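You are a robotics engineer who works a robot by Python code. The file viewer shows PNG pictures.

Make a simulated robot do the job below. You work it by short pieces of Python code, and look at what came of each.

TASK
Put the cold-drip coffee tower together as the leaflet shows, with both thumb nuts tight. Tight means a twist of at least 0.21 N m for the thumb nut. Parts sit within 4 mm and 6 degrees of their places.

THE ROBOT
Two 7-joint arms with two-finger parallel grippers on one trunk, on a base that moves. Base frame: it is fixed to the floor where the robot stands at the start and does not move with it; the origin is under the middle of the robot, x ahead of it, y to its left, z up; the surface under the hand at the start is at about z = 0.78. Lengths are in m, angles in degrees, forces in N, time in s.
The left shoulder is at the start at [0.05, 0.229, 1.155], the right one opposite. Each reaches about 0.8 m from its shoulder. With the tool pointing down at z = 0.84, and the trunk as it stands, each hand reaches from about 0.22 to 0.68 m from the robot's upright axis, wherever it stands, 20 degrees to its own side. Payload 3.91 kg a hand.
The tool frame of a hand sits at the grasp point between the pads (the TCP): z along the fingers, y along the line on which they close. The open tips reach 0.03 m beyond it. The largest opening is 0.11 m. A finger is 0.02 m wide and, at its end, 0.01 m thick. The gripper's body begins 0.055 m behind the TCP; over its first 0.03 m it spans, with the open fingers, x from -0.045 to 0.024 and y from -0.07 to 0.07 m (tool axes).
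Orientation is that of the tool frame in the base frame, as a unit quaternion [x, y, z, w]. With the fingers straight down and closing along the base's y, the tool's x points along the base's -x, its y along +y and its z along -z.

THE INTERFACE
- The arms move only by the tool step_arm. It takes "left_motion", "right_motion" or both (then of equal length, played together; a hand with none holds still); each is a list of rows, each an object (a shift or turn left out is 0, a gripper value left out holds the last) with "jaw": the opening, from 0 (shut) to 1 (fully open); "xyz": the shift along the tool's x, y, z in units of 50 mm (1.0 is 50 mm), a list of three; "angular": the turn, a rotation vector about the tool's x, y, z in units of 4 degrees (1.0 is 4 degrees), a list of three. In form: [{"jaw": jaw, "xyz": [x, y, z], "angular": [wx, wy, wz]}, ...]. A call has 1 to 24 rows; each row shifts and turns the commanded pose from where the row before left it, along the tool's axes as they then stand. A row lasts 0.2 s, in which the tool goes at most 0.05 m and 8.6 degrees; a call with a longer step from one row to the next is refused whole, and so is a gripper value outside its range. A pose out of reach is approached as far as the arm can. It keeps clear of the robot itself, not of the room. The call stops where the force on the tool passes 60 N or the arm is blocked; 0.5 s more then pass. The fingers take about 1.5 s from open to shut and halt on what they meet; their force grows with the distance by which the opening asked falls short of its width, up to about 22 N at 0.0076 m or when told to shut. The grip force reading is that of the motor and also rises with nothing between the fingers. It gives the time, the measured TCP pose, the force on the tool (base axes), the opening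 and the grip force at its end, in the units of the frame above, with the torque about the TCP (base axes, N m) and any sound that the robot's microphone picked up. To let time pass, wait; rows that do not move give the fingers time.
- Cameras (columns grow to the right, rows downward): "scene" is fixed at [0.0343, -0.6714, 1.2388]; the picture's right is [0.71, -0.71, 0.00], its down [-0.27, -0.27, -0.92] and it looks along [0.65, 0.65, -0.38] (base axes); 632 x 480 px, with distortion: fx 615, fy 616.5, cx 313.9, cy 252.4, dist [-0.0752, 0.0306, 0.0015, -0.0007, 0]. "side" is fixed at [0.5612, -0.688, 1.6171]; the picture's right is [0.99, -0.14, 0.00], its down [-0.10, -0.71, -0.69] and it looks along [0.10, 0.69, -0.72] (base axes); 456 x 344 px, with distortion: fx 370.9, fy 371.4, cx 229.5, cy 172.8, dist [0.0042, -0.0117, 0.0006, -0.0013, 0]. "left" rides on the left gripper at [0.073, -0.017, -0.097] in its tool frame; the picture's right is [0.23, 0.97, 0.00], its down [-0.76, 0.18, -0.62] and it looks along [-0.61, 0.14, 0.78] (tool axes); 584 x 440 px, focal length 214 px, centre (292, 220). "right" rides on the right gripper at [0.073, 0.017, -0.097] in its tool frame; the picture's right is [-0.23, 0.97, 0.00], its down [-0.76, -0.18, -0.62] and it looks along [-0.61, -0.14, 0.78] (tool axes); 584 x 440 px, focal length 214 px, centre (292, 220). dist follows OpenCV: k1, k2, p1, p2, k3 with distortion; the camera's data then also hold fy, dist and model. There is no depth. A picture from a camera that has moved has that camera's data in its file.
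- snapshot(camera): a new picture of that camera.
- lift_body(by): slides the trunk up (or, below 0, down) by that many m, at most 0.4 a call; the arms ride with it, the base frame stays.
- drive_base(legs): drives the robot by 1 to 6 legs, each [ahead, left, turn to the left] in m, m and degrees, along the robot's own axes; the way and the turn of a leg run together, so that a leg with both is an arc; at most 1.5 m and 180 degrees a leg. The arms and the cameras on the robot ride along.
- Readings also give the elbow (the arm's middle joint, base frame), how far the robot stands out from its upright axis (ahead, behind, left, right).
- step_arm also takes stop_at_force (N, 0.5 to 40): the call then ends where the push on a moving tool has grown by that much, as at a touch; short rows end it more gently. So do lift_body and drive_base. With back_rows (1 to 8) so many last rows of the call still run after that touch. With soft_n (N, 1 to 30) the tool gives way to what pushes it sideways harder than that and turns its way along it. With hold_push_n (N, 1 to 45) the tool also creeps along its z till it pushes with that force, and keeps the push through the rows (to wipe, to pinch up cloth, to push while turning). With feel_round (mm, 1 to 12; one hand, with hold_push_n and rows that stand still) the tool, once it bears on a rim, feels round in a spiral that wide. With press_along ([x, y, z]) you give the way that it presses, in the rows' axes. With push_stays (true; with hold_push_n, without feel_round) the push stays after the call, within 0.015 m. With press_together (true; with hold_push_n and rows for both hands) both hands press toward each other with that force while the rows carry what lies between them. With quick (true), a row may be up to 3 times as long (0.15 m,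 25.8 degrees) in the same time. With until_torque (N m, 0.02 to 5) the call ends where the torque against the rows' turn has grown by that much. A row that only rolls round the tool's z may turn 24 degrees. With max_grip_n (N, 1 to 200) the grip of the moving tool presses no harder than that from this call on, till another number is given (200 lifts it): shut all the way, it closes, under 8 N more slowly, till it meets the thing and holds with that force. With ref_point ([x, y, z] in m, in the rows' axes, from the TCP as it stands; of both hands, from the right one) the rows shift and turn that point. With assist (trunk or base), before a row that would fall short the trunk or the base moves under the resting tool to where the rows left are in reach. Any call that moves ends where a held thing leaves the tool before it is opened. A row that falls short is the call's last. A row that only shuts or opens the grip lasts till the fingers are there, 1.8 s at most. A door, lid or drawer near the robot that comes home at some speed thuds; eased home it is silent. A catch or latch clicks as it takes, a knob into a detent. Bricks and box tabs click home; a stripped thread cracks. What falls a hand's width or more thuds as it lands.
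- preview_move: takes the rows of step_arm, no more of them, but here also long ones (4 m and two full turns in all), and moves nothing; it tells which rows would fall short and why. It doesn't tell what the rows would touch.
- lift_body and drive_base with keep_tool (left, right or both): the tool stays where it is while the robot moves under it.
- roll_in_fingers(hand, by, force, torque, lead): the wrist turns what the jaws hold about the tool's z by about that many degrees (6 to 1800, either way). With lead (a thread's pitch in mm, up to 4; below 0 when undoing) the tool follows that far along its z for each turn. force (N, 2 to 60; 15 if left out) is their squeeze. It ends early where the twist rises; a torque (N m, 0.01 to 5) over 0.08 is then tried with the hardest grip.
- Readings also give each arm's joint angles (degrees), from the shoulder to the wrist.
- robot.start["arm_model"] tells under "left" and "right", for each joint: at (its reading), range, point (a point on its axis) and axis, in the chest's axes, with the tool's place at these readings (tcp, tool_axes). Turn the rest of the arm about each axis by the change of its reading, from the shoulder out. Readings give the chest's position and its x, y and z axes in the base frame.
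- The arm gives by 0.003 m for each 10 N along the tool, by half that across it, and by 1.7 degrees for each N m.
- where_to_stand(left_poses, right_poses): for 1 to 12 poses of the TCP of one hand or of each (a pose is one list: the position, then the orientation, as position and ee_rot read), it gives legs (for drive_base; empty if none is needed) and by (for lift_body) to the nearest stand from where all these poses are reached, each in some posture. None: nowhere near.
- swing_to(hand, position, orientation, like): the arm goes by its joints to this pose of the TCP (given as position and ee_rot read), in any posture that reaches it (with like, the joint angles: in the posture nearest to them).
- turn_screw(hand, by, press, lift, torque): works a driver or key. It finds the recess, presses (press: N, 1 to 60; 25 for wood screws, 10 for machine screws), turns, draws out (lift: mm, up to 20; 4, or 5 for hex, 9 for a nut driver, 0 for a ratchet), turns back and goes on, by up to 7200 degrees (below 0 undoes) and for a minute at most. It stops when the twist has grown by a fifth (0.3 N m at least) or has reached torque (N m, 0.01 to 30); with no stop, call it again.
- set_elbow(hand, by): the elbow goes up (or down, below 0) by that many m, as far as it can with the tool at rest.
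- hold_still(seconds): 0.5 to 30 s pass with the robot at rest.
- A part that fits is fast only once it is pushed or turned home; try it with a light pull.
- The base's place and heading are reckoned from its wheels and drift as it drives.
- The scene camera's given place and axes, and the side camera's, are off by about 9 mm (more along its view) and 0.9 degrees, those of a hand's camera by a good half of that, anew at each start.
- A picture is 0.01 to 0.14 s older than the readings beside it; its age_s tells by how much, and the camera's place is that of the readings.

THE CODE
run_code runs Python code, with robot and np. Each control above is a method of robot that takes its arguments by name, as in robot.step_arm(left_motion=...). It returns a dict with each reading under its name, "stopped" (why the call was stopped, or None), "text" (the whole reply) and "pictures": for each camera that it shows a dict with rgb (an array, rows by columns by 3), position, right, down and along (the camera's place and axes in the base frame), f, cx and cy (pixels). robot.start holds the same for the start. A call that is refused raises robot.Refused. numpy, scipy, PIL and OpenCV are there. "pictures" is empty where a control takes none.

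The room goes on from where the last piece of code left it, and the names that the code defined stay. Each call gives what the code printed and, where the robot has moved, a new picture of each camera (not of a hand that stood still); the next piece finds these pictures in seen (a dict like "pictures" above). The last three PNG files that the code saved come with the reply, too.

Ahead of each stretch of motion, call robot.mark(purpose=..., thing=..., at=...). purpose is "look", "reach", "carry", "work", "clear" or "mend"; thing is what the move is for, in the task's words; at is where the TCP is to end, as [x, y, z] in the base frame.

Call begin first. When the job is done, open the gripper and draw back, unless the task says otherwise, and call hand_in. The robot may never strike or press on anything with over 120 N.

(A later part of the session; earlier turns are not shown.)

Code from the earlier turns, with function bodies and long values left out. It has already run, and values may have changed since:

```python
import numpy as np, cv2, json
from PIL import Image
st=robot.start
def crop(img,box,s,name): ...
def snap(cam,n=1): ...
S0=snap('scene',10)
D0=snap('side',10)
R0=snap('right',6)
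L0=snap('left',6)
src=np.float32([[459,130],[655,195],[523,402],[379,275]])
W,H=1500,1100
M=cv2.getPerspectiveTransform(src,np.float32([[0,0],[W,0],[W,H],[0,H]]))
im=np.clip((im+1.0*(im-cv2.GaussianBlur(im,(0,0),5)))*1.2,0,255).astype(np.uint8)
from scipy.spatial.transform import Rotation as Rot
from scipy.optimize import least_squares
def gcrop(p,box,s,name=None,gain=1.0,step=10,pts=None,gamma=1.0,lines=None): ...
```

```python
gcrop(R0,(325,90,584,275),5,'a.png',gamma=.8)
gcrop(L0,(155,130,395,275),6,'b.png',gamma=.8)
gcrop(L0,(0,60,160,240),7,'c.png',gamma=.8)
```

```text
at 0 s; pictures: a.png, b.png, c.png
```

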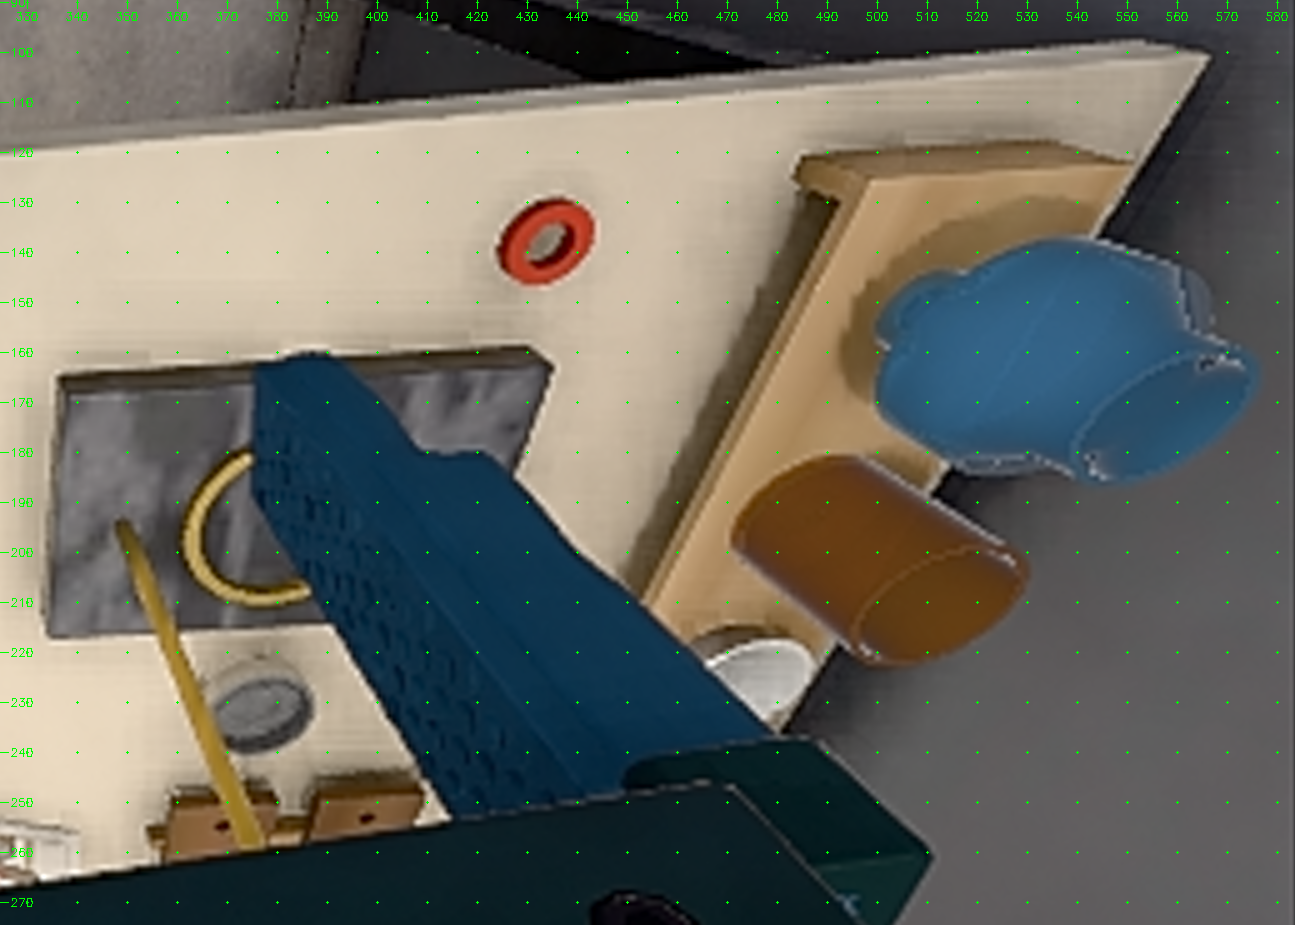

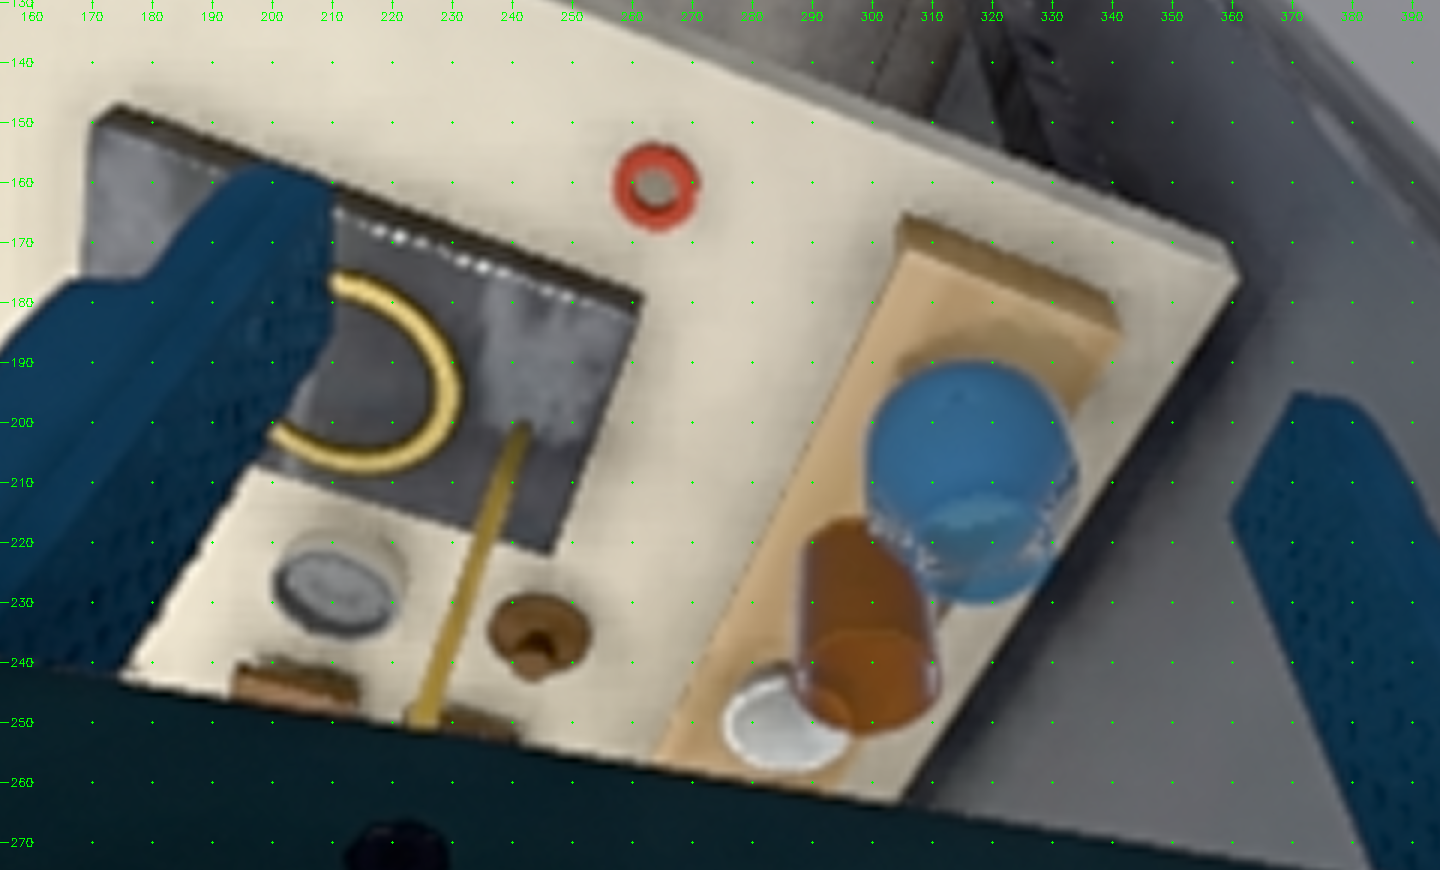

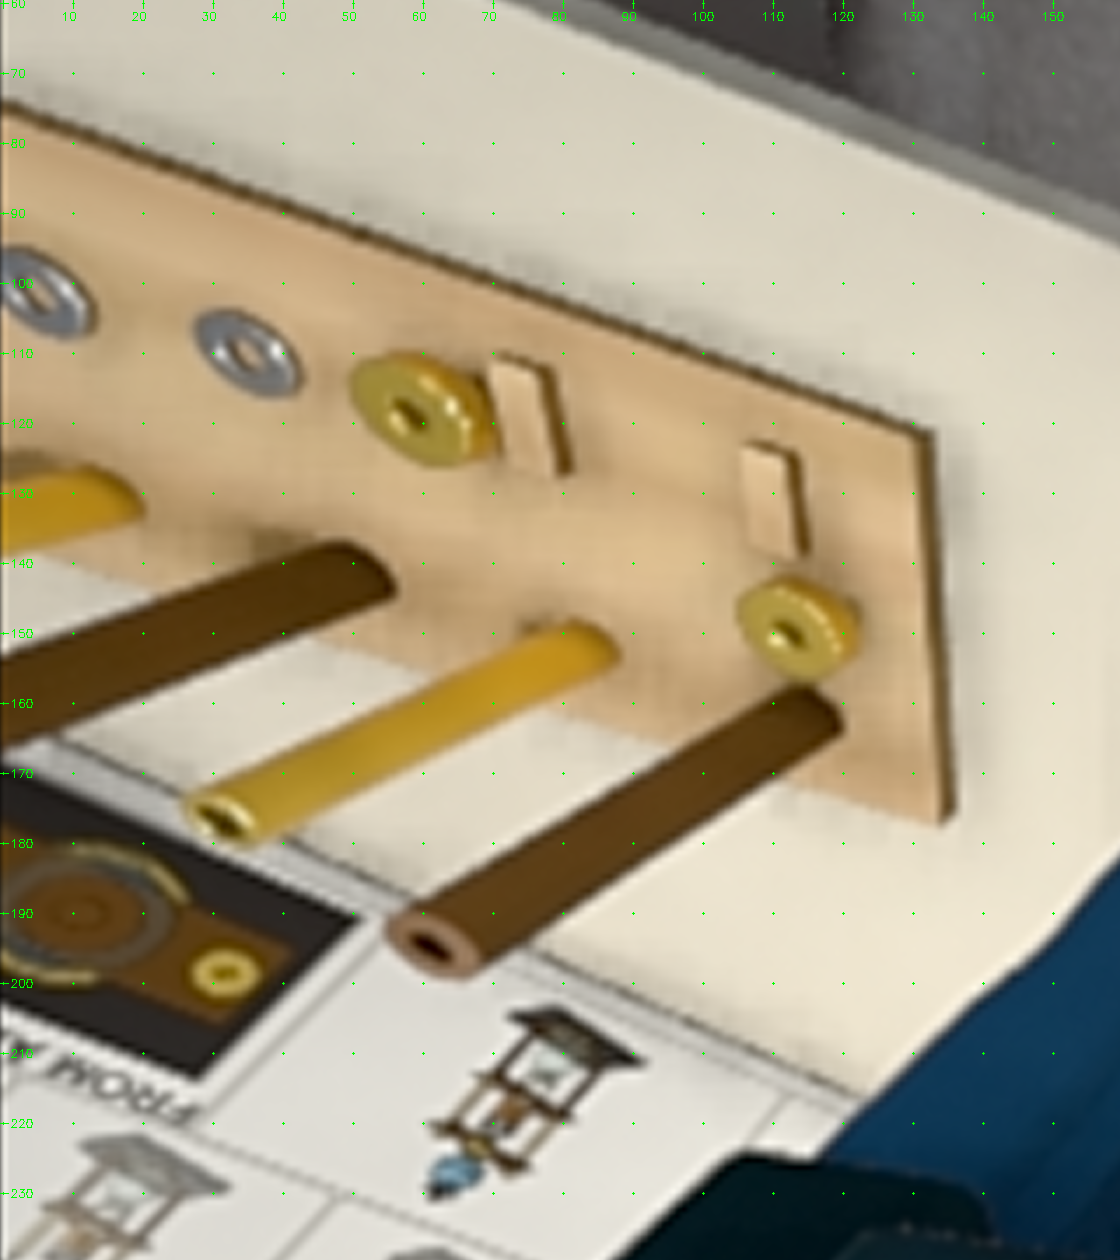

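```python
def cp(x0,y0,s): return lambda X,Y:(x0+(X+.5)/s-.5,y0+(Y+.5)/s-.5)
def Rm(p): return np.array([p['right'],p['down'],p['along']]).T
def orth(R):
    U,_,V=np.linalg.svd(R); return U@V
# nominal hand camera in tool frame
CAMT={}
for h in ('left','right'):
    Rt=Rot.from_quat(st[h+'_ee_rot']).as_matrix(); p=st['pictures'][h]
    CAMT[h]=(Rt.T@(np.array(p['position'])-np.array(st[h+'_position'])),orth(Rt.T@Rm(p)))
    print(h,CAMT[h])
CAL={c:np.zeros(6) for c in ('scene','side','left','right')}
def campose(p,cal=None):
    c=(cal or CAL)[p['cam']]; R=orth(Rm(p))
    return np.array(p['position'])+R@c[:3], R@Rot.from_rotvec(c[3:6]).as_matrix()
def proj(p,X,cal=None):
    o,R=campose(p,cal); q=(np.atleast_2d(X)-o)@R
    x=q[:,0]/q[:,2]; y=q[:,1]/q[:,2]
    if 'dist' in p:
        k1,k2,p1,p2,k3=p['dist']; r2=x*x+y*y; f=1+k1*r2+k2*r2**2+k3*r2**3
        x,y=x*f+2*p1*x*y+p2*(r2+2*x*x), y*f+p1*(r2+2*y*y)+2*p2*x*y
    uv=np.stack([p['f']*x+p['cx']-.5,p.get('fy',p['f'])*y+p['cy']-.5],1)
    return uv[0] if np.ndim(X)==1 else uv
def ray(p,uv,cal=None):
    o,R=campose(p,cal)
    K=np.array([[p['f'],0,p['cx']-.5],[0,p.get('fy',p['f']),p['cy']-.5],[0,0,1]])
    xy=cv2.undistortPoints(np.float64([[uv]]),K,np.float64(p.get('dist',np.zeros(5))))[0,0]
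    d=R@np.array([xy[0],xy[1],1]); return o,d/np.linalg.norm(d)
def onz(p,uv,z):
    o,d=ray(p,uv); return o+d*(z-o[2])/d[2]
def tri(obs):
    A=np.zeros((3,3));b=np.zeros(3)
    for p,uv in obs:
        o,d=ray(p,uv); P=np.eye(3)-np.outer(d,d); A+=P;b+=P@o
    return np.linalg.solve(A,b)
def toolpose(p):
    t,Rc=CAMT[p['cam']]; Rt=orth(Rm(p))@Rc.T
    return np.array(p['position'])-Rt@t,Rt
for p,c in((S0,'scene'),(D0,'side'),(L0,'left'),(R0,'right')): p['cam']=c
C={'Sa':(S0,cp(100,150,7)),'Sb':(S0,cp(230,150,7)),'Sc':(S0,cp(255,240,6)),'Da':(D0,cp(165,70,7)),'Db':(D0,cp(160,190,8)),
'Rc':(R0,cp(170,140,8)),'Ra':(R0,cp(325,90,5)),'Lb':(L0,cp(155,130,6)),'Lc':(L0,cp(0,60,7))}
raw={
'br1':dict(Sc=(480,60),Db=(433,134),Rc=(931,821),Lc=(430,944)),
'bs1':dict(Sc=(647,234),Db=(431,346),Rc=(686,772),Lc=(223,819)),
'br2':dict(Sc=(839,232),Db=(423,484),Rc=(420,854)),
'bs2':dict(Sc=(1042,434),Db=(419,728)),
'nut1':dict(Sc=(344,569),Db=(339,358),Rc=(947,409),Lc=(789,634)),
'nut2':dict(Sc=(475,768),Db=(230,597),Rc=(609,339),Lc=(408,416)),
'w1':dict(Sc=(632,902),Db=(240,757),Rc=(452,349),Lc=(246,354)),
'w2':dict(Sc=(793,1005),Db=(237,907),Rc=(287,369),Lc=(40,293)),
'tFL':dict(Sc=(58,661),Db=(155,314),Rc=(1035,153),Lc=(922,437)),
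'tFR':dict(Sc=(763,1207),Db=(78,1047),Rc=(103,231)),
'tBR':dict(Sc=(1216,963),Db=(534,1043)),
'tBL':dict(Db=(536,313),Rc=(1062,563),Lc=(940,825)),
'bFL':dict(Sa=(659,873),Da=(212,604),Ra=(553,369),Lb=(638,313)),
'bFR':dict(Sb=(136,1163),Da=(177,938),Ra=(62,391),Lb=(92,124)),
'bBR':dict(Sb=(603,1022),Da=(487,938),Ra=(48,637)),
'bBL':dict(Sa=(1087,759),Da=(489,607),Lb=(552,556)),
'gasket':dict(Sa=(516,973),Da=(117,638),Ra=(547,243),Lb=(656,190)),
'A1':dict(Sb=(617,661),Da=(794,624),Ra=(367,818)),'Ac':dict(Sb=(806,608),Da=(947,624)),'A2':dict(Sb=(986,563),Da=(1101,624)),
'B1':dict(Sb=(796,747),Da=(811,753),Ra=(223,826)),'Bc':dict(Sb=(987,689),Da=(971,752)),
'TFL':dict(Sa=(35,775),Da=(64,349),Ra=(1211,58),Lb=(1241,279)),'TBL':dict(Sb=(735,403),Da=(1175,354)),
'rodLb':dict(Sa=(929,840),Da=(347,640),Lb=(522,428)),'rodRb':dict(Sb=(311,1043),Da=(332,880),Ra=(123,525)),
'sieve':dict(Sb=(541,818),Da=(629,744),Ra=(262,716),Lb=(333,594)),
'lid':dict(Sb=(347,668),Da=(616,581),Lb=(535,667)),
'globe':dict(Sa=(360,370),Ra=(1163,415),Lb=(975,550),Da=(175,245)),
'chamber':dict(Sa=(674,390),Ra=(940,605),Lb=(866,683),Da=(368,293)),
'funnel':dict(Sa=(950,508),Da=(547,382),Lb=(786,724)),
'valve':dict(Sb=(272,450),Da=(713,375)),'carafe':dict(Sb=(509,237),Da=(943,271)),
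'ftop':dict(Sb=(790,342),Da=(1129,380)),'fdisc':dict(Sb=(787,490),Da=(1109,466)),
}
OBS={k:[(C[c][0],C[c][1](*xy)) for c,xy in v.items()] for k,v in raw.items()}
# finger tip corners (tool frame)
FO=[(R0,C['Rc'][1](325,457),(0.01,-0.055,0.03)),(R0,C['Rc'][1](414,625),(-0.01,-0.055,0.03)),(R0,C['Ra'][1](255,368),(0.01,0.055,0.03)),(R0,C['Ra'][1](254,497),(-0.01,0.055,0.03)),
(L0,C['Lb'][1](335,187),(0.01,-0.055,0.03)),(L0,C['Lb'][1](333,330),(-0.01,-0.055,0.03)),(L0,C['Lb'][1](1296,392),(0.01,0.055,0.03)),(L0,C['Lb'][1](1230,515),(-0.01,0.055,0.03))]
for p,uv,X in FO:
    t,R=toolpose(p); print(p['cam'],np.array(uv),proj(p,t+R@np.array(X)))
```

```text
left (array([ 0.0739, -0.0162, -0.0966]), array([[ 0.2263, -0.7611, -0.6078],
       [ 0.9741,  0.1772,  0.1407],
       [ 0.0006, -0.6239,  0.7815]]))
right (array([ 0.074 ,  0.0155, -0.0974]), array([[-0.226 , -0.7632, -0.6054],
       [ 0.9741, -0.1765, -0.1412],
       [ 0.0009, -0.6216,  0.7833]]))
right [210.1875 196.6875] [213.6928 193.6998]
right [221.3125 217.6875] [225.5754 215.9667]
right [375.6 163.2] [376.9198 159.4669]
right [375.4 189. ] [376.4566 186.9732]
left [210.4167 160.75  ] [207.1278 159.3378]
left [210.0833 184.5833] [207.5257 186.9457]
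left [370.5833 194.9167] [371.0773 193.8658]
left [359.5833 215.4167] [358.9732 216.1762]
at 0 s; pictures: none, as the robot has not moved
```

```python
a=np.arcsin(0.2263); b=np.arcsin(0.6227)
for h,s in(('left',-1),('right',1)):
    Rz=Rot.from_rotvec([0,0,s*a]).as_matrix()
    R0_=np.array([[0,1,0],[-np.cos(b),0,-np.sin(b)],[-np.sin(b),0,np.cos(b)]]).T
    CAMT[h]=(Rz@np.array([0.075,0,-0.097]),Rz@R0_)
print(toolpose(R0),toolpose(L0))
SAMEZ=[['tFL','tFR','tBR','tBL'],['bFL','bFR','bBR','bBL','rodLb','rodRb'],['A1','Ac','A2','B1','Bc'],['TFL','TBL'],['br1','br2'],['bs1','bs2'],['w1','w2']]
SIG={'scene':.4,'side':.4,'left':.6,'right':.6}
KNOWN=[]  # (name, xyz, sigma)
TOOLOBS=[(p,uv,np.array(X),2.0) for p,uv,X in FO]  # (pic,uv,X tool,sigma)
FIXOBS=[] # (pic,uv,X world,sigma)
EXTRA=[]
PT={}
def BA(verbose=True):
    names=list(OBS); cams=list(CAL)
    x0=np.concatenate([CAL[c] for c in cams]+[PT[k] if k in PT else tri(OBS[k]) for k in names])
    def unpack(x):
        return {c:x[6*i:6*i+6] for i,c in enumerate(cams)},{k:x[24+3*i:27+3*i] for i,k in enumerate(names)}
    def res(x):
        cal,P=unpack(x); r=[]
        for k in names:
            for o in OBS[k]:
                p,uv=o[:2]; r+=list((proj(p,P[k],cal)-uv)/(SIG[p['cam']]))
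        for p,uv,X,s in TOOLOBS:
            t,R=toolpose(p); r+=list((proj(p,t+R@X,cal)-uv)/s)
        for p,uv,X,s in FIXOBS: r+=list((proj(p,X,cal)-uv)/s)
        for c in cams:
            f=1 if c in('scene','side') else .55
            r+=list(cal[c]/(f*np.array([.005,.005,.008,.009,.009,.009])))
        for g in SAMEZ:
            z=np.array([P[k][2] for k in g]); r+=list((z-z.mean())/.0005)
        for k,X,s in KNOWN: r+=list((P[k]-X)/s)
        for f in EXTRA: r+=list(f(P,cal))
        return np.array(r)
    sol=least_squares(res,x0,loss='soft_l1',x_scale=.001)
    cal,P=unpack(sol.x); CAL.update(cal); PT.update(P)
    cov=np.linalg.pinv(sol.jac.T@sol.jac); sd=np.sqrt(np.diag(cov))
    if verbose:
        for c in cams: print(c,cal[c][:3]*1000,np.degrees(cal[c][3:]))
        for i,k in enumerate(names): print(k,P[k],'sd',np.round(sd[24+3*i:27+3*i]*1000,1),[o[0]['cam'][:2]+str(np.round(proj(o[0],P[k])-o[1],1)) for o in OBS[k]] if verbose>1 else '')
    return sol.cost
KNOWN.append(('TFL',np.array([0.4,0.3,0.78]),np.array([1,1,.005])))
print(BA(2))
```

```text
(array([ 0.4083, -0.0842,  1.1182]), array([[-1.    ,  0.0017,  0.0004],
       [ 0.0017,  1.    , -0.0006],
       [-0.0004, -0.0006, -1.    ]])) (array([0.4035, 0.2125, 1.136 ]), array([[-1.    , -0.    , -0.0003],
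       [-0.    ,  1.    , -0.0002],
       [ 0.0003, -0.0002, -1.    ]]))
scene [ -2.4299  -0.4038 -16.2671] [ 0.6927 -0.2204 -0.1014]
side [-4.1692 -0.1792 -3.9113] [0.0264 0.276  0.2719]
left [ 0.3618  0.3298 -2.6308] [ 0.2616 -0.1529 -0.2462]
right [-0.7444 -1.1991  1.9931] [0.4194 0.3481 0.0075]
br1 [ 0.6012 -0.1385  0.9297] sd [2.  1.6 2.1] ['sc[ 0. -0.]', 'si[-0.1 -0. ]', 'ri[-0.2 -0.1]', 'le[0.2 0. ]']
bs1 [ 0.593  -0.1975  0.9073] sd [2.1 1.8 2.2] ['sc[0. 0.]', 'si[-0.  -0.1]', 'ri[-0. -0.]', 'le[-0.  0.]']
br2 [ 0.5846 -0.2567  0.9296] sd [2.1 2.1 2.1] ['sc[ 0.1 -0. ]', 'si[-0.1 -0.1]', 'ri[-0.  -0.1]']
bs2 [ 0.5762 -0.3156  0.9073] sd [2.2 2.4 2.3] ['sc[-0.  0.]', 'si[0. 0.]']
nut1 [ 0.5679 -0.1274  0.8048] sd [2.1 1.6 2.7] ['sc[ 0.1 -0.1]', 'si[-0.  0.]', 'ri[0.1 0. ]', 'le[ 0.1 -0.3]']
nut2 [ 0.5264 -0.2101  0.8052] sd [2.  1.9 2.7] ['sc[ 0.1 -0.1]', 'si[-0.  0.]', 'ri[-0.1  0. ]', 'le[ 0.2 -0.4]']
w1 [ 0.525  -0.2572  0.7939] sd [2.  2.1 2.8] ['sc[0.  0.1]', 'si[-0.1 -0.1]', 'ri[-0.1  0.1]', 'le[0.1 0.1]']
w2 [ 0.5211 -0.3038  0.7937] sd [2.1 2.3 2.8] ['sc[-0.1  0. ]', 'si[0. 0.]', 'ri[0.2 0.3]', 'le[-0.2  0.1]']
tFL [ 0.5087 -0.0896  0.7882] sd [1.9 1.6 2.8] ['sc[-0.3 -0.1]', 'si[0.2 0.2]', 'ri[0.2 0. ]', 'le[-0.8  0.2]']
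tFR [ 0.4738 -0.3353  0.7883] sd [2.  2.5 2.8] ['sc[-0. -0.]', 'si[ 0. -0.]', 'ri[-0.1  0.1]']
tBR [ 0.6006 -0.3531  0.7884] sd [2.5 2.7 2.8] ['sc[-0. -0.]', 'si[0. 0.]']
tBL [ 0.6362 -0.1083  0.7885] sd [2.5 1.8 2.8] ['si[0.1 0.2]', 'ri[-0.1 -0.4]', 'le[0.3 0.1]']
bFL [0.574  0.1782 0.801 ] sd [2.2 1.7 2.8] ['sc[ 0.  -0.2]', 'si[-0.1 -0.2]', 'ri[-0.2 -0.8]', 'le[-0.4  0.5]']
bFR [ 0.5433 -0.0148  0.8013] sd [2.  1.5 2.8] ['sc[0.1 0.3]', 'si[-0.3 -0.4]', 'ri[1.2 1.2]', 'le[-0.3 -0.2]']
bBR [ 0.6674 -0.0355  0.8011] sd [2.6 1.7 2.8] ['sc[ 0.  -0.2]', 'si[-0.2  0.3]', 'ri[0.2 0.2]']
bBL [0.699  0.1586 0.8012] sd [2.8 1.9 2.8] ['sc[0.1 0. ]', 'si[-0.1 -0.4]', 'le[-0.3  0. ]']
gasket [0.529  0.1766 0.7874] sd [2.1 1.8 3.1] ['sc[0.  0.4]', 'si[-0.2 -0.2]', 'ri[0.6 0.4]', 'le[-0.5  0.1]']
A1 [0.8337 0.125  0.802 ] sd [3.6 2.2 3. ] ['sc[ 0.1 -0. ]', 'si[-0.1 -0. ]', 'ri[ 0.2 -0.2]']
Ac [0.9028 0.1155 0.802 ] sd [4.  2.6 3. ] ['sc[0.1 0.1]', 'si[-0.  -0.2]']
A2 [0.9716 0.1046 0.8019] sd [4.4 2.7 3. ] ['sc[ 0.1 -0.1]', 'si[-0.1  0. ]']
B1 [0.8224 0.0457 0.802 ] sd [3.4 2.  3. ] ['sc[-0. -0.]', 'si[ 0. -0.]', 'ri[-0.1 -0.1]']
Bc [0.8912 0.0363 0.802 ] sd [3.9 2.4 3. ] ['sc[-0.   0.1]', 'si[ 0.1 -0.1]']
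TFL [0.5156 0.4045 0.7777] sd [2.4 2.9 3.3] ['sc[ 0.3 -0.1]', 'si[0.4 0.1]', 'ri[ 0.4 -0.6]', 'le[-0.2 -0.4]']
TBL [1.0865 0.3175 0.7777] sd [5.6 4.  3.3] ['sc[0. 0.]', 'si[-0. -0.]']
rodLb [0.6333 0.1432 0.8017] sd [2.5 2.  2.8] ['sc[-0.   0.3]', 'si[0.3 0.2]', 'le[ 1.  -0.2]']
rodRb [0.6103 0.0037 0.8013] sd [2.4 1.5 2.8] ['sc[-0.1 -0. ]', 'si[0.3 0.3]', 'ri[ 0.1 -0.2]']
sieve [0.7462 0.0663 0.7979] sd [3.1 1.9 3. ] ['sc[ 0.1 -0.1]', 'si[-0.1 -0.1]', 'ri[-0.4 -0. ]', 'le[0.4 0. ]']
lid [0.7584 0.1567 0.8112] sd [3.4 2.7 3.2] ['sc[-0.2  0.2]', 'si[ 0.2 -0.4]', 'le[-1.   0.1]']
globe [0.5742 0.3045 0.9066] sd [2.4 2.5 2.7] ['sc[-0.2 -0.2]', 'ri[-0.3  0.3]', 'le[0.7 0.1]', 'si[-0.2  0.6]']
chamber [0.6622 0.2895 0.8841] sd [2.8 2.2 2.7] ['sc[-0.2 -0. ]', 'ri[-0.4  0.2]', 'le[ 0.1 -0.2]', 'si[ 0.1 -0.2]']
funnel [0.7452 0.2748 0.8326] sd [3.3 2.4 3. ] ['sc[0.1 0. ]', 'si[-0.1 -0. ]', 'le[0.1 0. ]']
valve [0.8254 0.2647 0.8342] sd [4.  3.6 3.3] ['sc[-0.1 -0.1]', 'si[0.2 0.3]']
carafe [0.9363 0.2761 0.8763] sd [4.5 3.5 3.1] ['sc[-0. -0.]', 'si[0. 0.]']
ftop [1.0235 0.2347 0.8321] sd [5.1 3.9 3.5] ['sc[-0.1 -0.1]', 'si[0.1 0.3]']
fdisc [1.0218 0.2326 0.7815] sd [5.1 3.8 3.7] ['sc[0.1 0. ]', 'si[-0.  -0.1]']
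28.708446616841112
at 0 s; pictures: none, as the robot has not moved
```

```python
def rz(p,uv,c):
    o,d=ray(p,uv); t=np.dot(np.array(c[:2])-o[:2],d[:2])/np.dot(d[:2],d[:2]); X=o+t*d
    n=np.array([d[1],-d[0]])/np.linalg.norm(d[:2])
    return np.round([np.dot(X[:2]-c[:2],n),X[2]],4)
def M_(cn,xy,c): return rz(C[cn][0],C[cn][1](*xy),PT[c] if isinstance(c,str) else np.array(c))
print('rod tops',M_('Da',(325,68),'rodLb'),M_('Da',(304,297),'rodRb'))
print('rod dia',[M_('Sb',q,'rodRb') for q in[(268,100),(305,100),(292,1000),(327,1000)]])
for n,cn,pts in [('br1','Sc',[(438,60),(521,60),(434,590),(512,590)]),('bs2','Sc',[(1003,436),(1081,436),(965,935),(1038,935)]),
 ('nut2','Sc',[(412,768),(536,768),(414,810),(534,815)]),('nut1','Sc',[(288,569),(401,569),(290,610),(399,610)]),('w2','Sc',[(740,1007),(848,1007),(740,1019),(775,1003),(812,1003)]),
 ('gasket','Sa',[(451,975),(580,975),(452,1005),(482,973),(550,973)]),
 ('globe','Sa',[(272,370),(447,370),(270,435),(450,415),(224,505),(514,475),(232,590),(519,570),(330,665),(445,640),(333,695),(446,690)]),
 ('chamber','Sa',[(572,395),(773,385),(585,635),(789,625)]),('funnel','Sa',[(848,512),(1049,505),(866,560),(1040,555)]),
 ('valve','Sb',[(203,455),(342,448),(207,510),(343,505)]),('carafe','Sb',[(443,237),(574,237),(443,310),(575,305),(396,375),(623,375),(618,520)]),
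 ('ftop','Sb',[(768,345),(811,345),(770,375),(809,375),(781,420),(800,420),(715,490),(860,490)]),
 ('lid','Sb',[(375,668),(377,720),(255,745),(430,745),(258,765),(428,765)]),('sieve','Sb',[(432,818),(651,818),(434,875),(649,875),(440,895)]),
 ('Ac','Sb',[(765,608),(847,608)]),('Bc','Sb',[(944,689),(1030,689)]),('A1','Sb',[(600,661),(635,661)]),('br2','Sc',[(817,232),(861,232)]),('bs2','Sc',[(1021,434),(1064,434)]),('nut2','Sc',[(458,768),(493,768)])]:
    print(n,[tuple(float(v) for v in M_(cn,q,n)) for q in pts])
Z=lambda cn,xy,z: onz(C[cn][0],C[cn][1](*xy),z)
print('shelfA',[Z('Sb',q,.802) for q in[(513,648),(632,704),(1090,578),(966,528)]],[Z('Da',q,.802) for q in[(753,583),(763,673),(1146,673),(1127,583)]])
print('shelfB',[Z('Sb',q,.802) for q in[(812,797),(1143,600)]],[Z('Da',q,.802) for q in[(767,703),(781,804)]])
print('shelf bottom',M_('Sb',(632,730),Z('Sb',(632,704),.802)),M_('Sb',(1089,603),Z('Sb',(1090,578),.802)))
rk=tri([(S0,C['Sa'][1](275,789)),(R0,C['Ra'][1](872,178)),(L0,C['Lb'][1](907,248)),(D0,C['Da'][1](78,465))]); print('rack FR',rk)
print('rack',Z('Sa',(160,681),rk[2]),Z('Sb',(476,526),rk[2]),Z('Da',(812,468),rk[2]),Z('Da',(797,354),rk[2]))
print('ring',[Z('Da',q,.806) for q in[(238,750),(443,750),(341,675),(341,828)]], [Z('Da',q,.806) for q in[(257,750),(425,750)]])
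print('leaflet TL',tri([(S0,(458.5,130)),(D0,(365.5,144))]),'BL',tri([(S0,(378.7,275)),(D0,(291,199))]),'BR',tri([(S0,(522,402)),(D0,(259.5,342))]), 'TR',Z('Da',(0,0),1),onz(D0,(358,313),1.02))
```

```text
rod tops [-0.0006  1.0968] [-0.0003  1.0989]
rod dia [array([-0.0038,  1.0246]), array([0.0041, 1.0245]), array([-0.0039,  0.8125]), array([0.0041, 0.8122])]
br1 [(-0.0098, 0.9296), (0.0094, 0.9299), (-0.0095, 0.7899), (0.0097, 0.7903)]
bs2 [(-0.0076, 0.9061), (0.0076, 0.9077), (-0.0074, 0.7881), (0.0077, 0.7902)]
nut2 [(-0.0138, 0.8049), (0.0132, 0.8056), (-0.0133, 0.7942), (0.013, 0.7935)]
nut1 [(-0.0135, 0.8048), (0.0136, 0.8048), (-0.0131, 0.7935), (0.0132, 0.7935)]
w2 [(-0.0105, 0.7924), (0.0111, 0.7945), (-0.0104, 0.7895), (-0.0035, 0.7939), (0.0039, 0.7947)]
gasket [(-0.0157, 0.7894), (0.0156, 0.7858), (-0.0162, 0.7813), (-0.0082, 0.789), (0.0083, 0.7871)]
globe [(-0.0223, 0.9082), (0.0228, 0.9043), (-0.0246, 0.8905), (0.0225, 0.8918), (-0.0384, 0.8725), (0.0379, 0.8737), (-0.0388, 0.8485), (0.037, 0.8466), (-0.0154, 0.8241), (0.0156, 0.8281), (-0.0155, 0.8153), (0.0146, 0.8136)]
chamber [(-0.0276, 0.8846), (0.0276, 0.8839), (-0.0294, 0.8139), (0.0278, 0.8126)]
funnel [(-0.0297, 0.8331), (0.0286, 0.8325), (-0.0253, 0.818), (0.0254, 0.8171)]
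valve [(-0.0206, 0.833), (0.0214, 0.8342), (-0.0199, 0.8155), (0.0214, 0.816)]
carafe [(-0.0209, 0.8765), (0.0207, 0.8763), (-0.0212, 0.8524), (0.021, 0.8539), (-0.0365, 0.8311), (0.0364, 0.8307), (0.0349, 0.7814)]
ftop [(-0.0069, 0.8307), (0.0072, 0.831), (-0.006, 0.8205), (0.0068, 0.8207), (-0.0022, 0.805), (0.0041, 0.8051), (-0.0237, 0.7804), (0.0244, 0.7813)]
lid [(0.0081, 0.8115), (0.0084, 0.796), (-0.0257, 0.7895), (0.0231, 0.7883), (-0.0251, 0.7834), (0.0224, 0.7822)]
sieve [(-0.0288, 0.7983), (0.0288, 0.798), (-0.0285, 0.7819), (0.0284, 0.7816), (-0.0269, 0.7761)]
Ac [(-0.0122, 0.8021), (0.0119, 0.8026)]
Bc [(-0.012, 0.8018), (0.012, 0.8028)]
A1 [(-0.0051, 0.8019), (0.0048, 0.8019)]
br2 [(-0.0046, 0.9293), (0.0045, 0.9298)]
bs2 [(-0.0041, 0.9069), (0.0043, 0.9078)]
nut2 [(-0.0038, 0.805), (0.0038, 0.8052)]
shelfA [array([0.8194, 0.1533, 0.802 ]), array([0.8129, 0.0988, 0.802 ]), array([0.9829, 0.0736, 0.802 ]), array([0.9906, 0.129 , 0.802 ])] [array([0.8217, 0.154 , 0.802 ]), array([0.813 , 0.0962, 0.802 ]), array([0.9817, 0.0715, 0.802 ]), array([0.9923, 0.129 , 0.802 ])]
shelfB [array([0.7998, 0.0191, 0.802 ]), array([0.9793, 0.0506, 0.802 ])] [array([0.8105, 0.0778, 0.802 ]), array([0.8026, 0.0186, 0.802 ])]
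shelf bottom [0.     0.7942] [0.    0.794]
rack FR [0.5183 0.2692 0.813 ]
rack [0.5347 0.3606 0.813 ] [0.8626 0.2142 0.813 ] [0.8639 0.2165 0.813 ] [0.8775 0.3023 0.813 ]
ring [array([0.5776, 0.0796, 0.806 ]), array([0.6648, 0.0668, 0.806 ]), array([0.6267, 0.1183, 0.806 ]), array([0.6162, 0.0288, 0.806 ])] [array([0.5857, 0.0784, 0.806 ]), array([0.6572, 0.0679, 0.806 ])]
leaflet TL [ 0.9673 -0.0937  1.0412] BL [ 0.8386 -0.0277  0.782 ] BR [ 0.666  -0.4083  0.7799] TR [0.5081 0.3743 1.    ] [ 0.8044 -0.4673  1.02  ]
at 0 s; pictures: none, as the robot has not moved
```

```python
gcrop(D0,(0,0,190,344),4,'a.png',gamma=.6,step=20)
gcrop(S0,(0,0,370,230),4,'b.png',gamma=.6,step=20)
im1=gcrop(R0,(0,0,584,260),2.4,None,gamma=.7,step=40); im2=gcrop(L0,(0,0,584,300),2.4,None,gamma=.7,step=40)
Image.fromarray(np.vstack([im1,im2])).save('c.png')
print(onz(D0,(97,300),.06),onz(D0,(85,335),.15))
```

```text
[0.0912 0.1119 0.06  ] [ 0.0861 -0.072   0.15  ]
at 0 s; pictures: a.png, b.png, c.png
```

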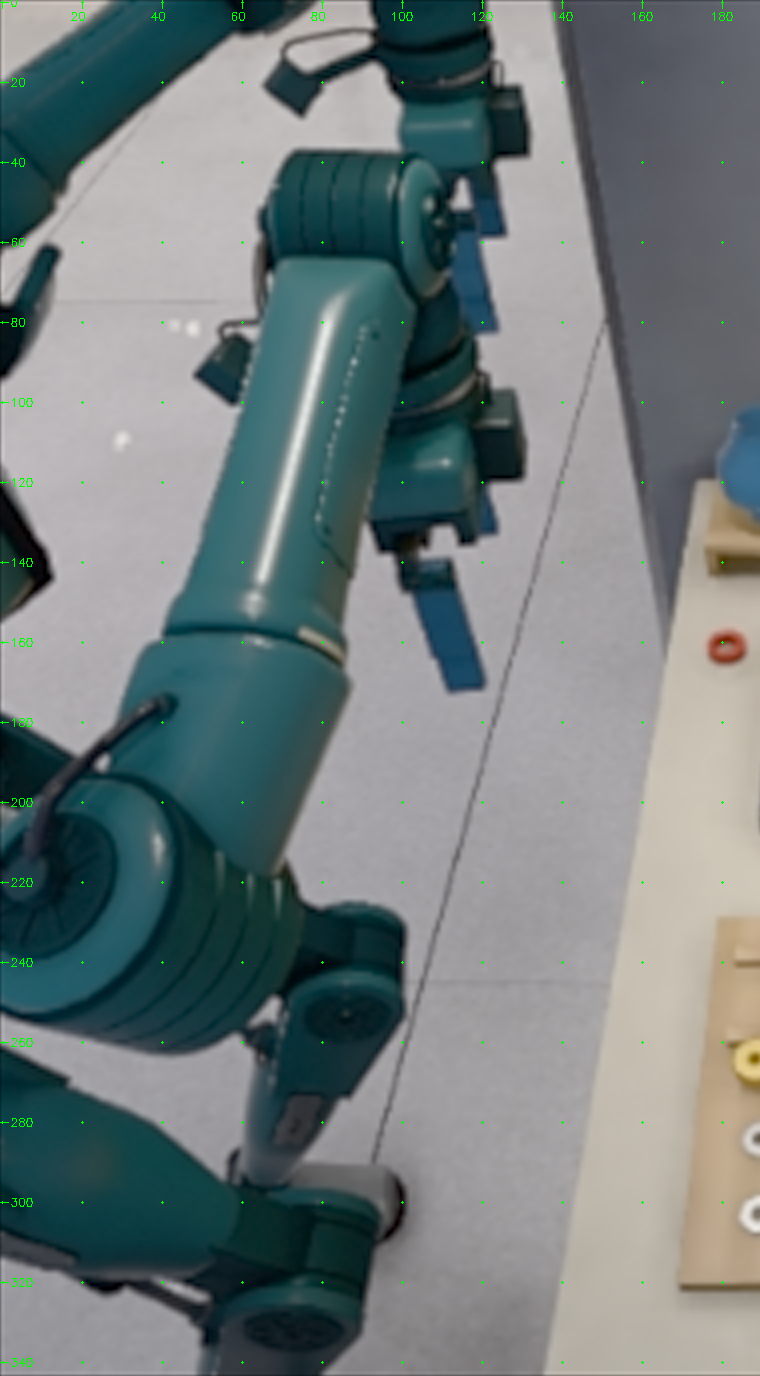

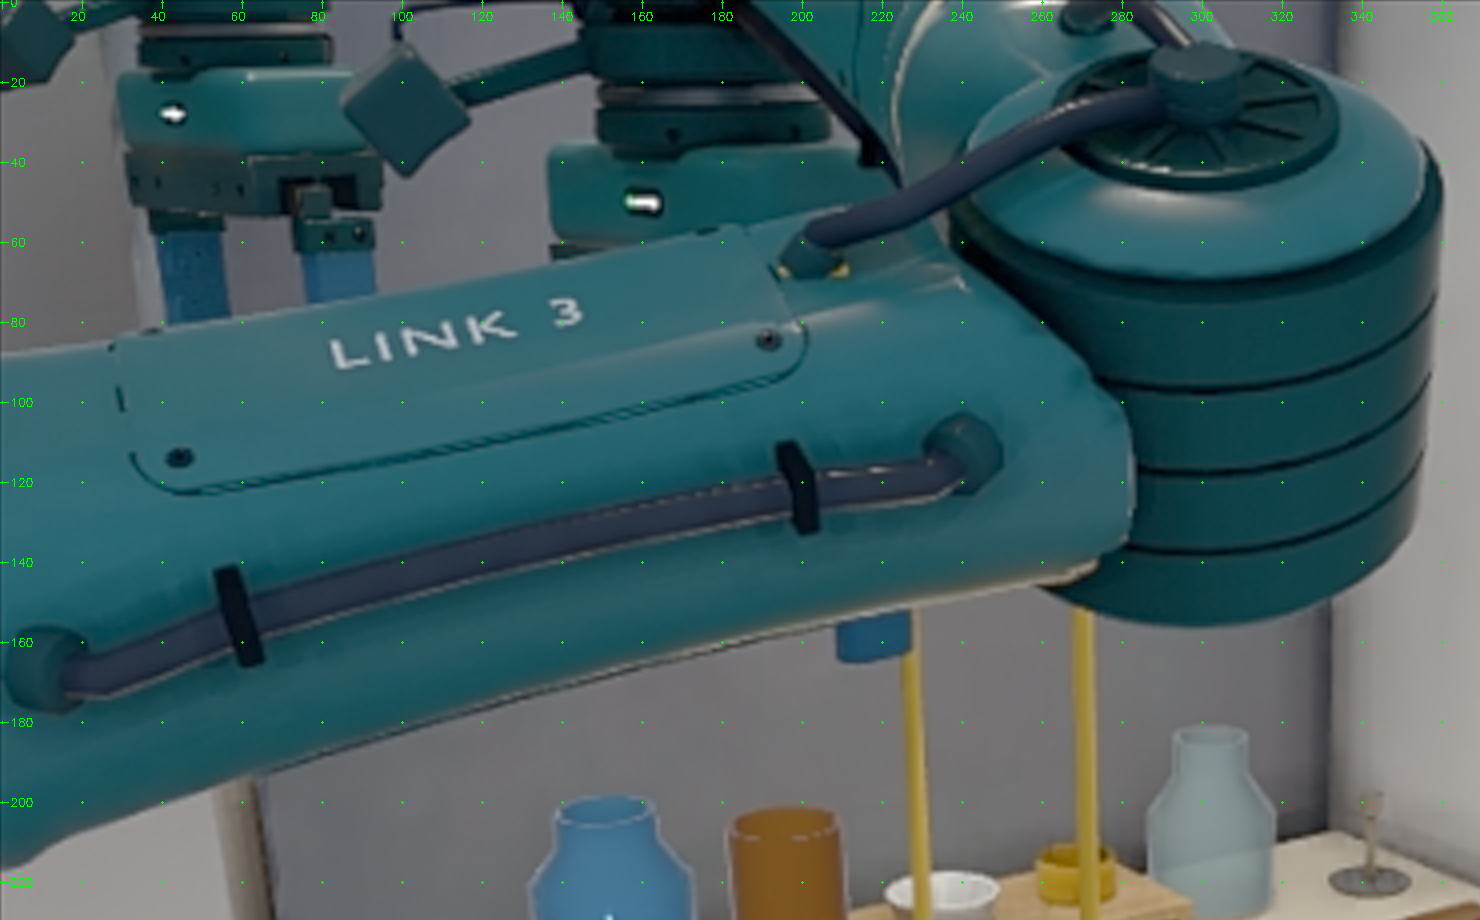

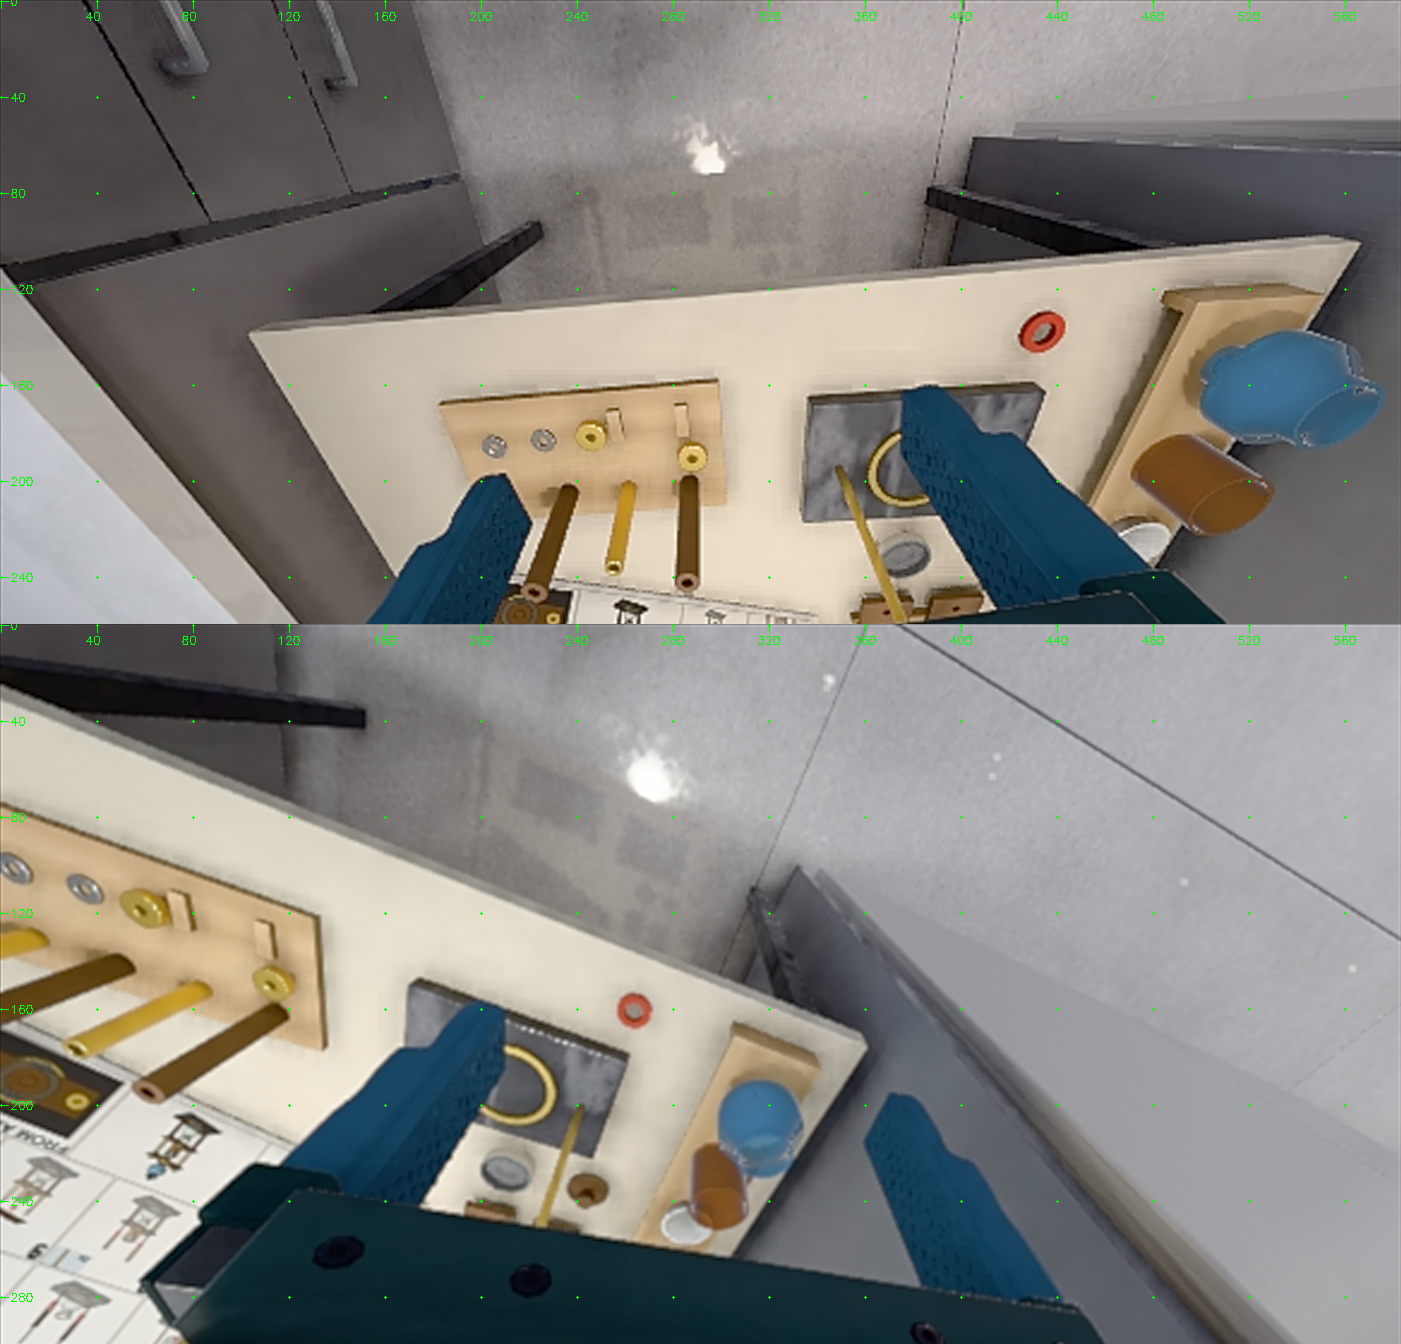

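```python
Rb=lambda X,Y:(X/2.4,Y/2.4); Lb_=lambda X,Y:(X/2.4,(Y-624)/2.4)
print('partition foot',tri([(R0,Rb(973,138)),(L0,Lb_(798,868))]),onz(R0,Rb(973,138),0))
print('leg L foot',tri([(R0,Rb(930,195)),(L0,Lb_(755,892))]),'leg R',tri([(R0,Rb(540,228)),(L0,Lb_(365,718))]))
print('table FR',onz(R0,Rb(248,332),.778))
print('counter foot',onz(R0,Rb(460,178),0.0))
th=np.radians(-8.6); TU=np.array([np.cos(th),np.sin(th),0]); TV=np.array([-np.sin(th),np.cos(th),0])
print('table edge dir',PT['TBL']-PT['TFL'],PT['TFL']-onz(R0,Rb(248,332),.778))
# partition front vertical edge from three views
for p,uv in[(S0,(65,215)),(D0,(139,5)),(D0,(165,150)),(R0,Rb(1390,154)),(L0,Lb_(1200,1290))]:
    o,d=ray(p,uv); print(p['cam'],o[:2],d[:2]/np.linalg.norm(d[:2]))
# back corner of partition/wall
print('corner',tri([(S0,(332,205)),(D0,(333,118))]))
for z in(.4,.5,.6): print('knees',z,onz(D0,(100,240),z),onz(D0,(94,308),z))
for z in(1.0,1.1,1.2): print('chest',z,onz(D0,(13,142),z),onz(D0,(15,62),z))
for z in(.85,.9,.95,1): print('counter edge',z,onz(S0,(385,479),z),onz(S0,(631,343),z),onz(R0,Rb(0,270),z),onz(R0,Rb(300,624),z))
def Q(R): return list(Rot.from_matrix(R).as_quat())
def ori(yaw,pitch,up=False):
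    y,p=np.radians([yaw,pitch]); z=np.array([np.cos(y)*np.cos(p),np.sin(y)*np.cos(p),-np.sin(p)]); Y=np.array([-np.sin(y),np.cos(y),0])
    if up: Y=-Y
    return np.array([np.cross(Y,z),Y,z]).T
for pit in(90,75,60,45):
    r=robot.where_to_stand(left_poses=[[1.022,.233,.85]+Q(ori(0,pit))]); print(pit,r['text'] if 'text' in r else r)
```

```text
partition foot [ 0.4793  0.4443 -0.0203] [0.4727 0.4355 0.    ]
leg L foot [ 0.5514  0.3679 -0.0213] leg R [ 0.429  -0.4204  0.001 ]
table FR [ 0.3839 -0.4601  0.778 ]
counter foot [ 0.3125 -0.5379  0.    ]
table edge dir [ 0.5709 -0.087   0.    ] [ 0.1317  0.8646 -0.0003]
scene [ 0.0221 -0.6802] [0.3669 0.9303]
side [ 0.5567 -0.69  ] [-0.0872  0.9962]
side [ 0.5567 -0.69  ] [-0.0835  0.9965]
right [ 0.3353 -0.0678] [0.2576 0.9663]
left [0.3291 0.1955] [0.46   0.8879]
corner [1.0925 0.3306 0.7781]
knees 0.4 [0.1802 0.1838 0.4   ] [ 0.1854 -0.0902  0.4   ]
knees 0.5 [0.2111 0.1122 0.5   ] [ 0.2159 -0.1394  0.5   ]
knees 0.6 [0.242  0.0406 0.6   ] [ 0.2463 -0.1885  0.6   ]
chest 1.0 [0.1225 0.0835 1.    ] [0.03   0.4915 1.    ]
chest 1.1 [ 0.1925 -0.0413  1.1   ] [0.1149 0.301  1.1   ]
chest 1.2 [ 0.2626 -0.166   1.2   ] [0.1999 0.1104 1.2   ]
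counter edge 0.85 [ 0.3739 -0.4177  0.85  ] [ 0.7838 -0.4897  0.85  ] [ 0.3068 -0.5204  0.85  ] [ 0.6441 -0.5679  0.85  ]
counter edge 0.9 [ 0.3294 -0.4509  0.9   ] [ 0.6875 -0.5138  0.9   ] [ 0.3107 -0.458   0.9   ] [ 0.6016 -0.499   0.9   ]
counter edge 0.95 [ 0.2849 -0.4841  0.95  ] [ 0.5911 -0.5379  0.95  ] [ 0.3147 -0.3957  0.95  ] [ 0.559  -0.4301  0.95  ]
counter edge 1 [ 0.2404 -0.5173  1.    ] [ 0.4948 -0.562   1.    ] [ 0.3186 -0.3333  1.    ] [ 0.5165 -0.3612  1.    ]
90 legs: [[0.225, 0.15, 0.0], [0.0, 0.0, -60.0]]
by: -0.1
75 legs: [[0.225, 0.15, 0.0], [0.0, 0.0, -60.0]]
by: -0.1
60 legs: [[0.225, 0.075, 0.0], [0.0, 0.0, -60.0]]
by: -0.1
45 legs: [[0.3, 0.0, 0.0], [0.0, 0.0, -15.0]]
by: -0.1
at 0 s; pictures: scene, side
```

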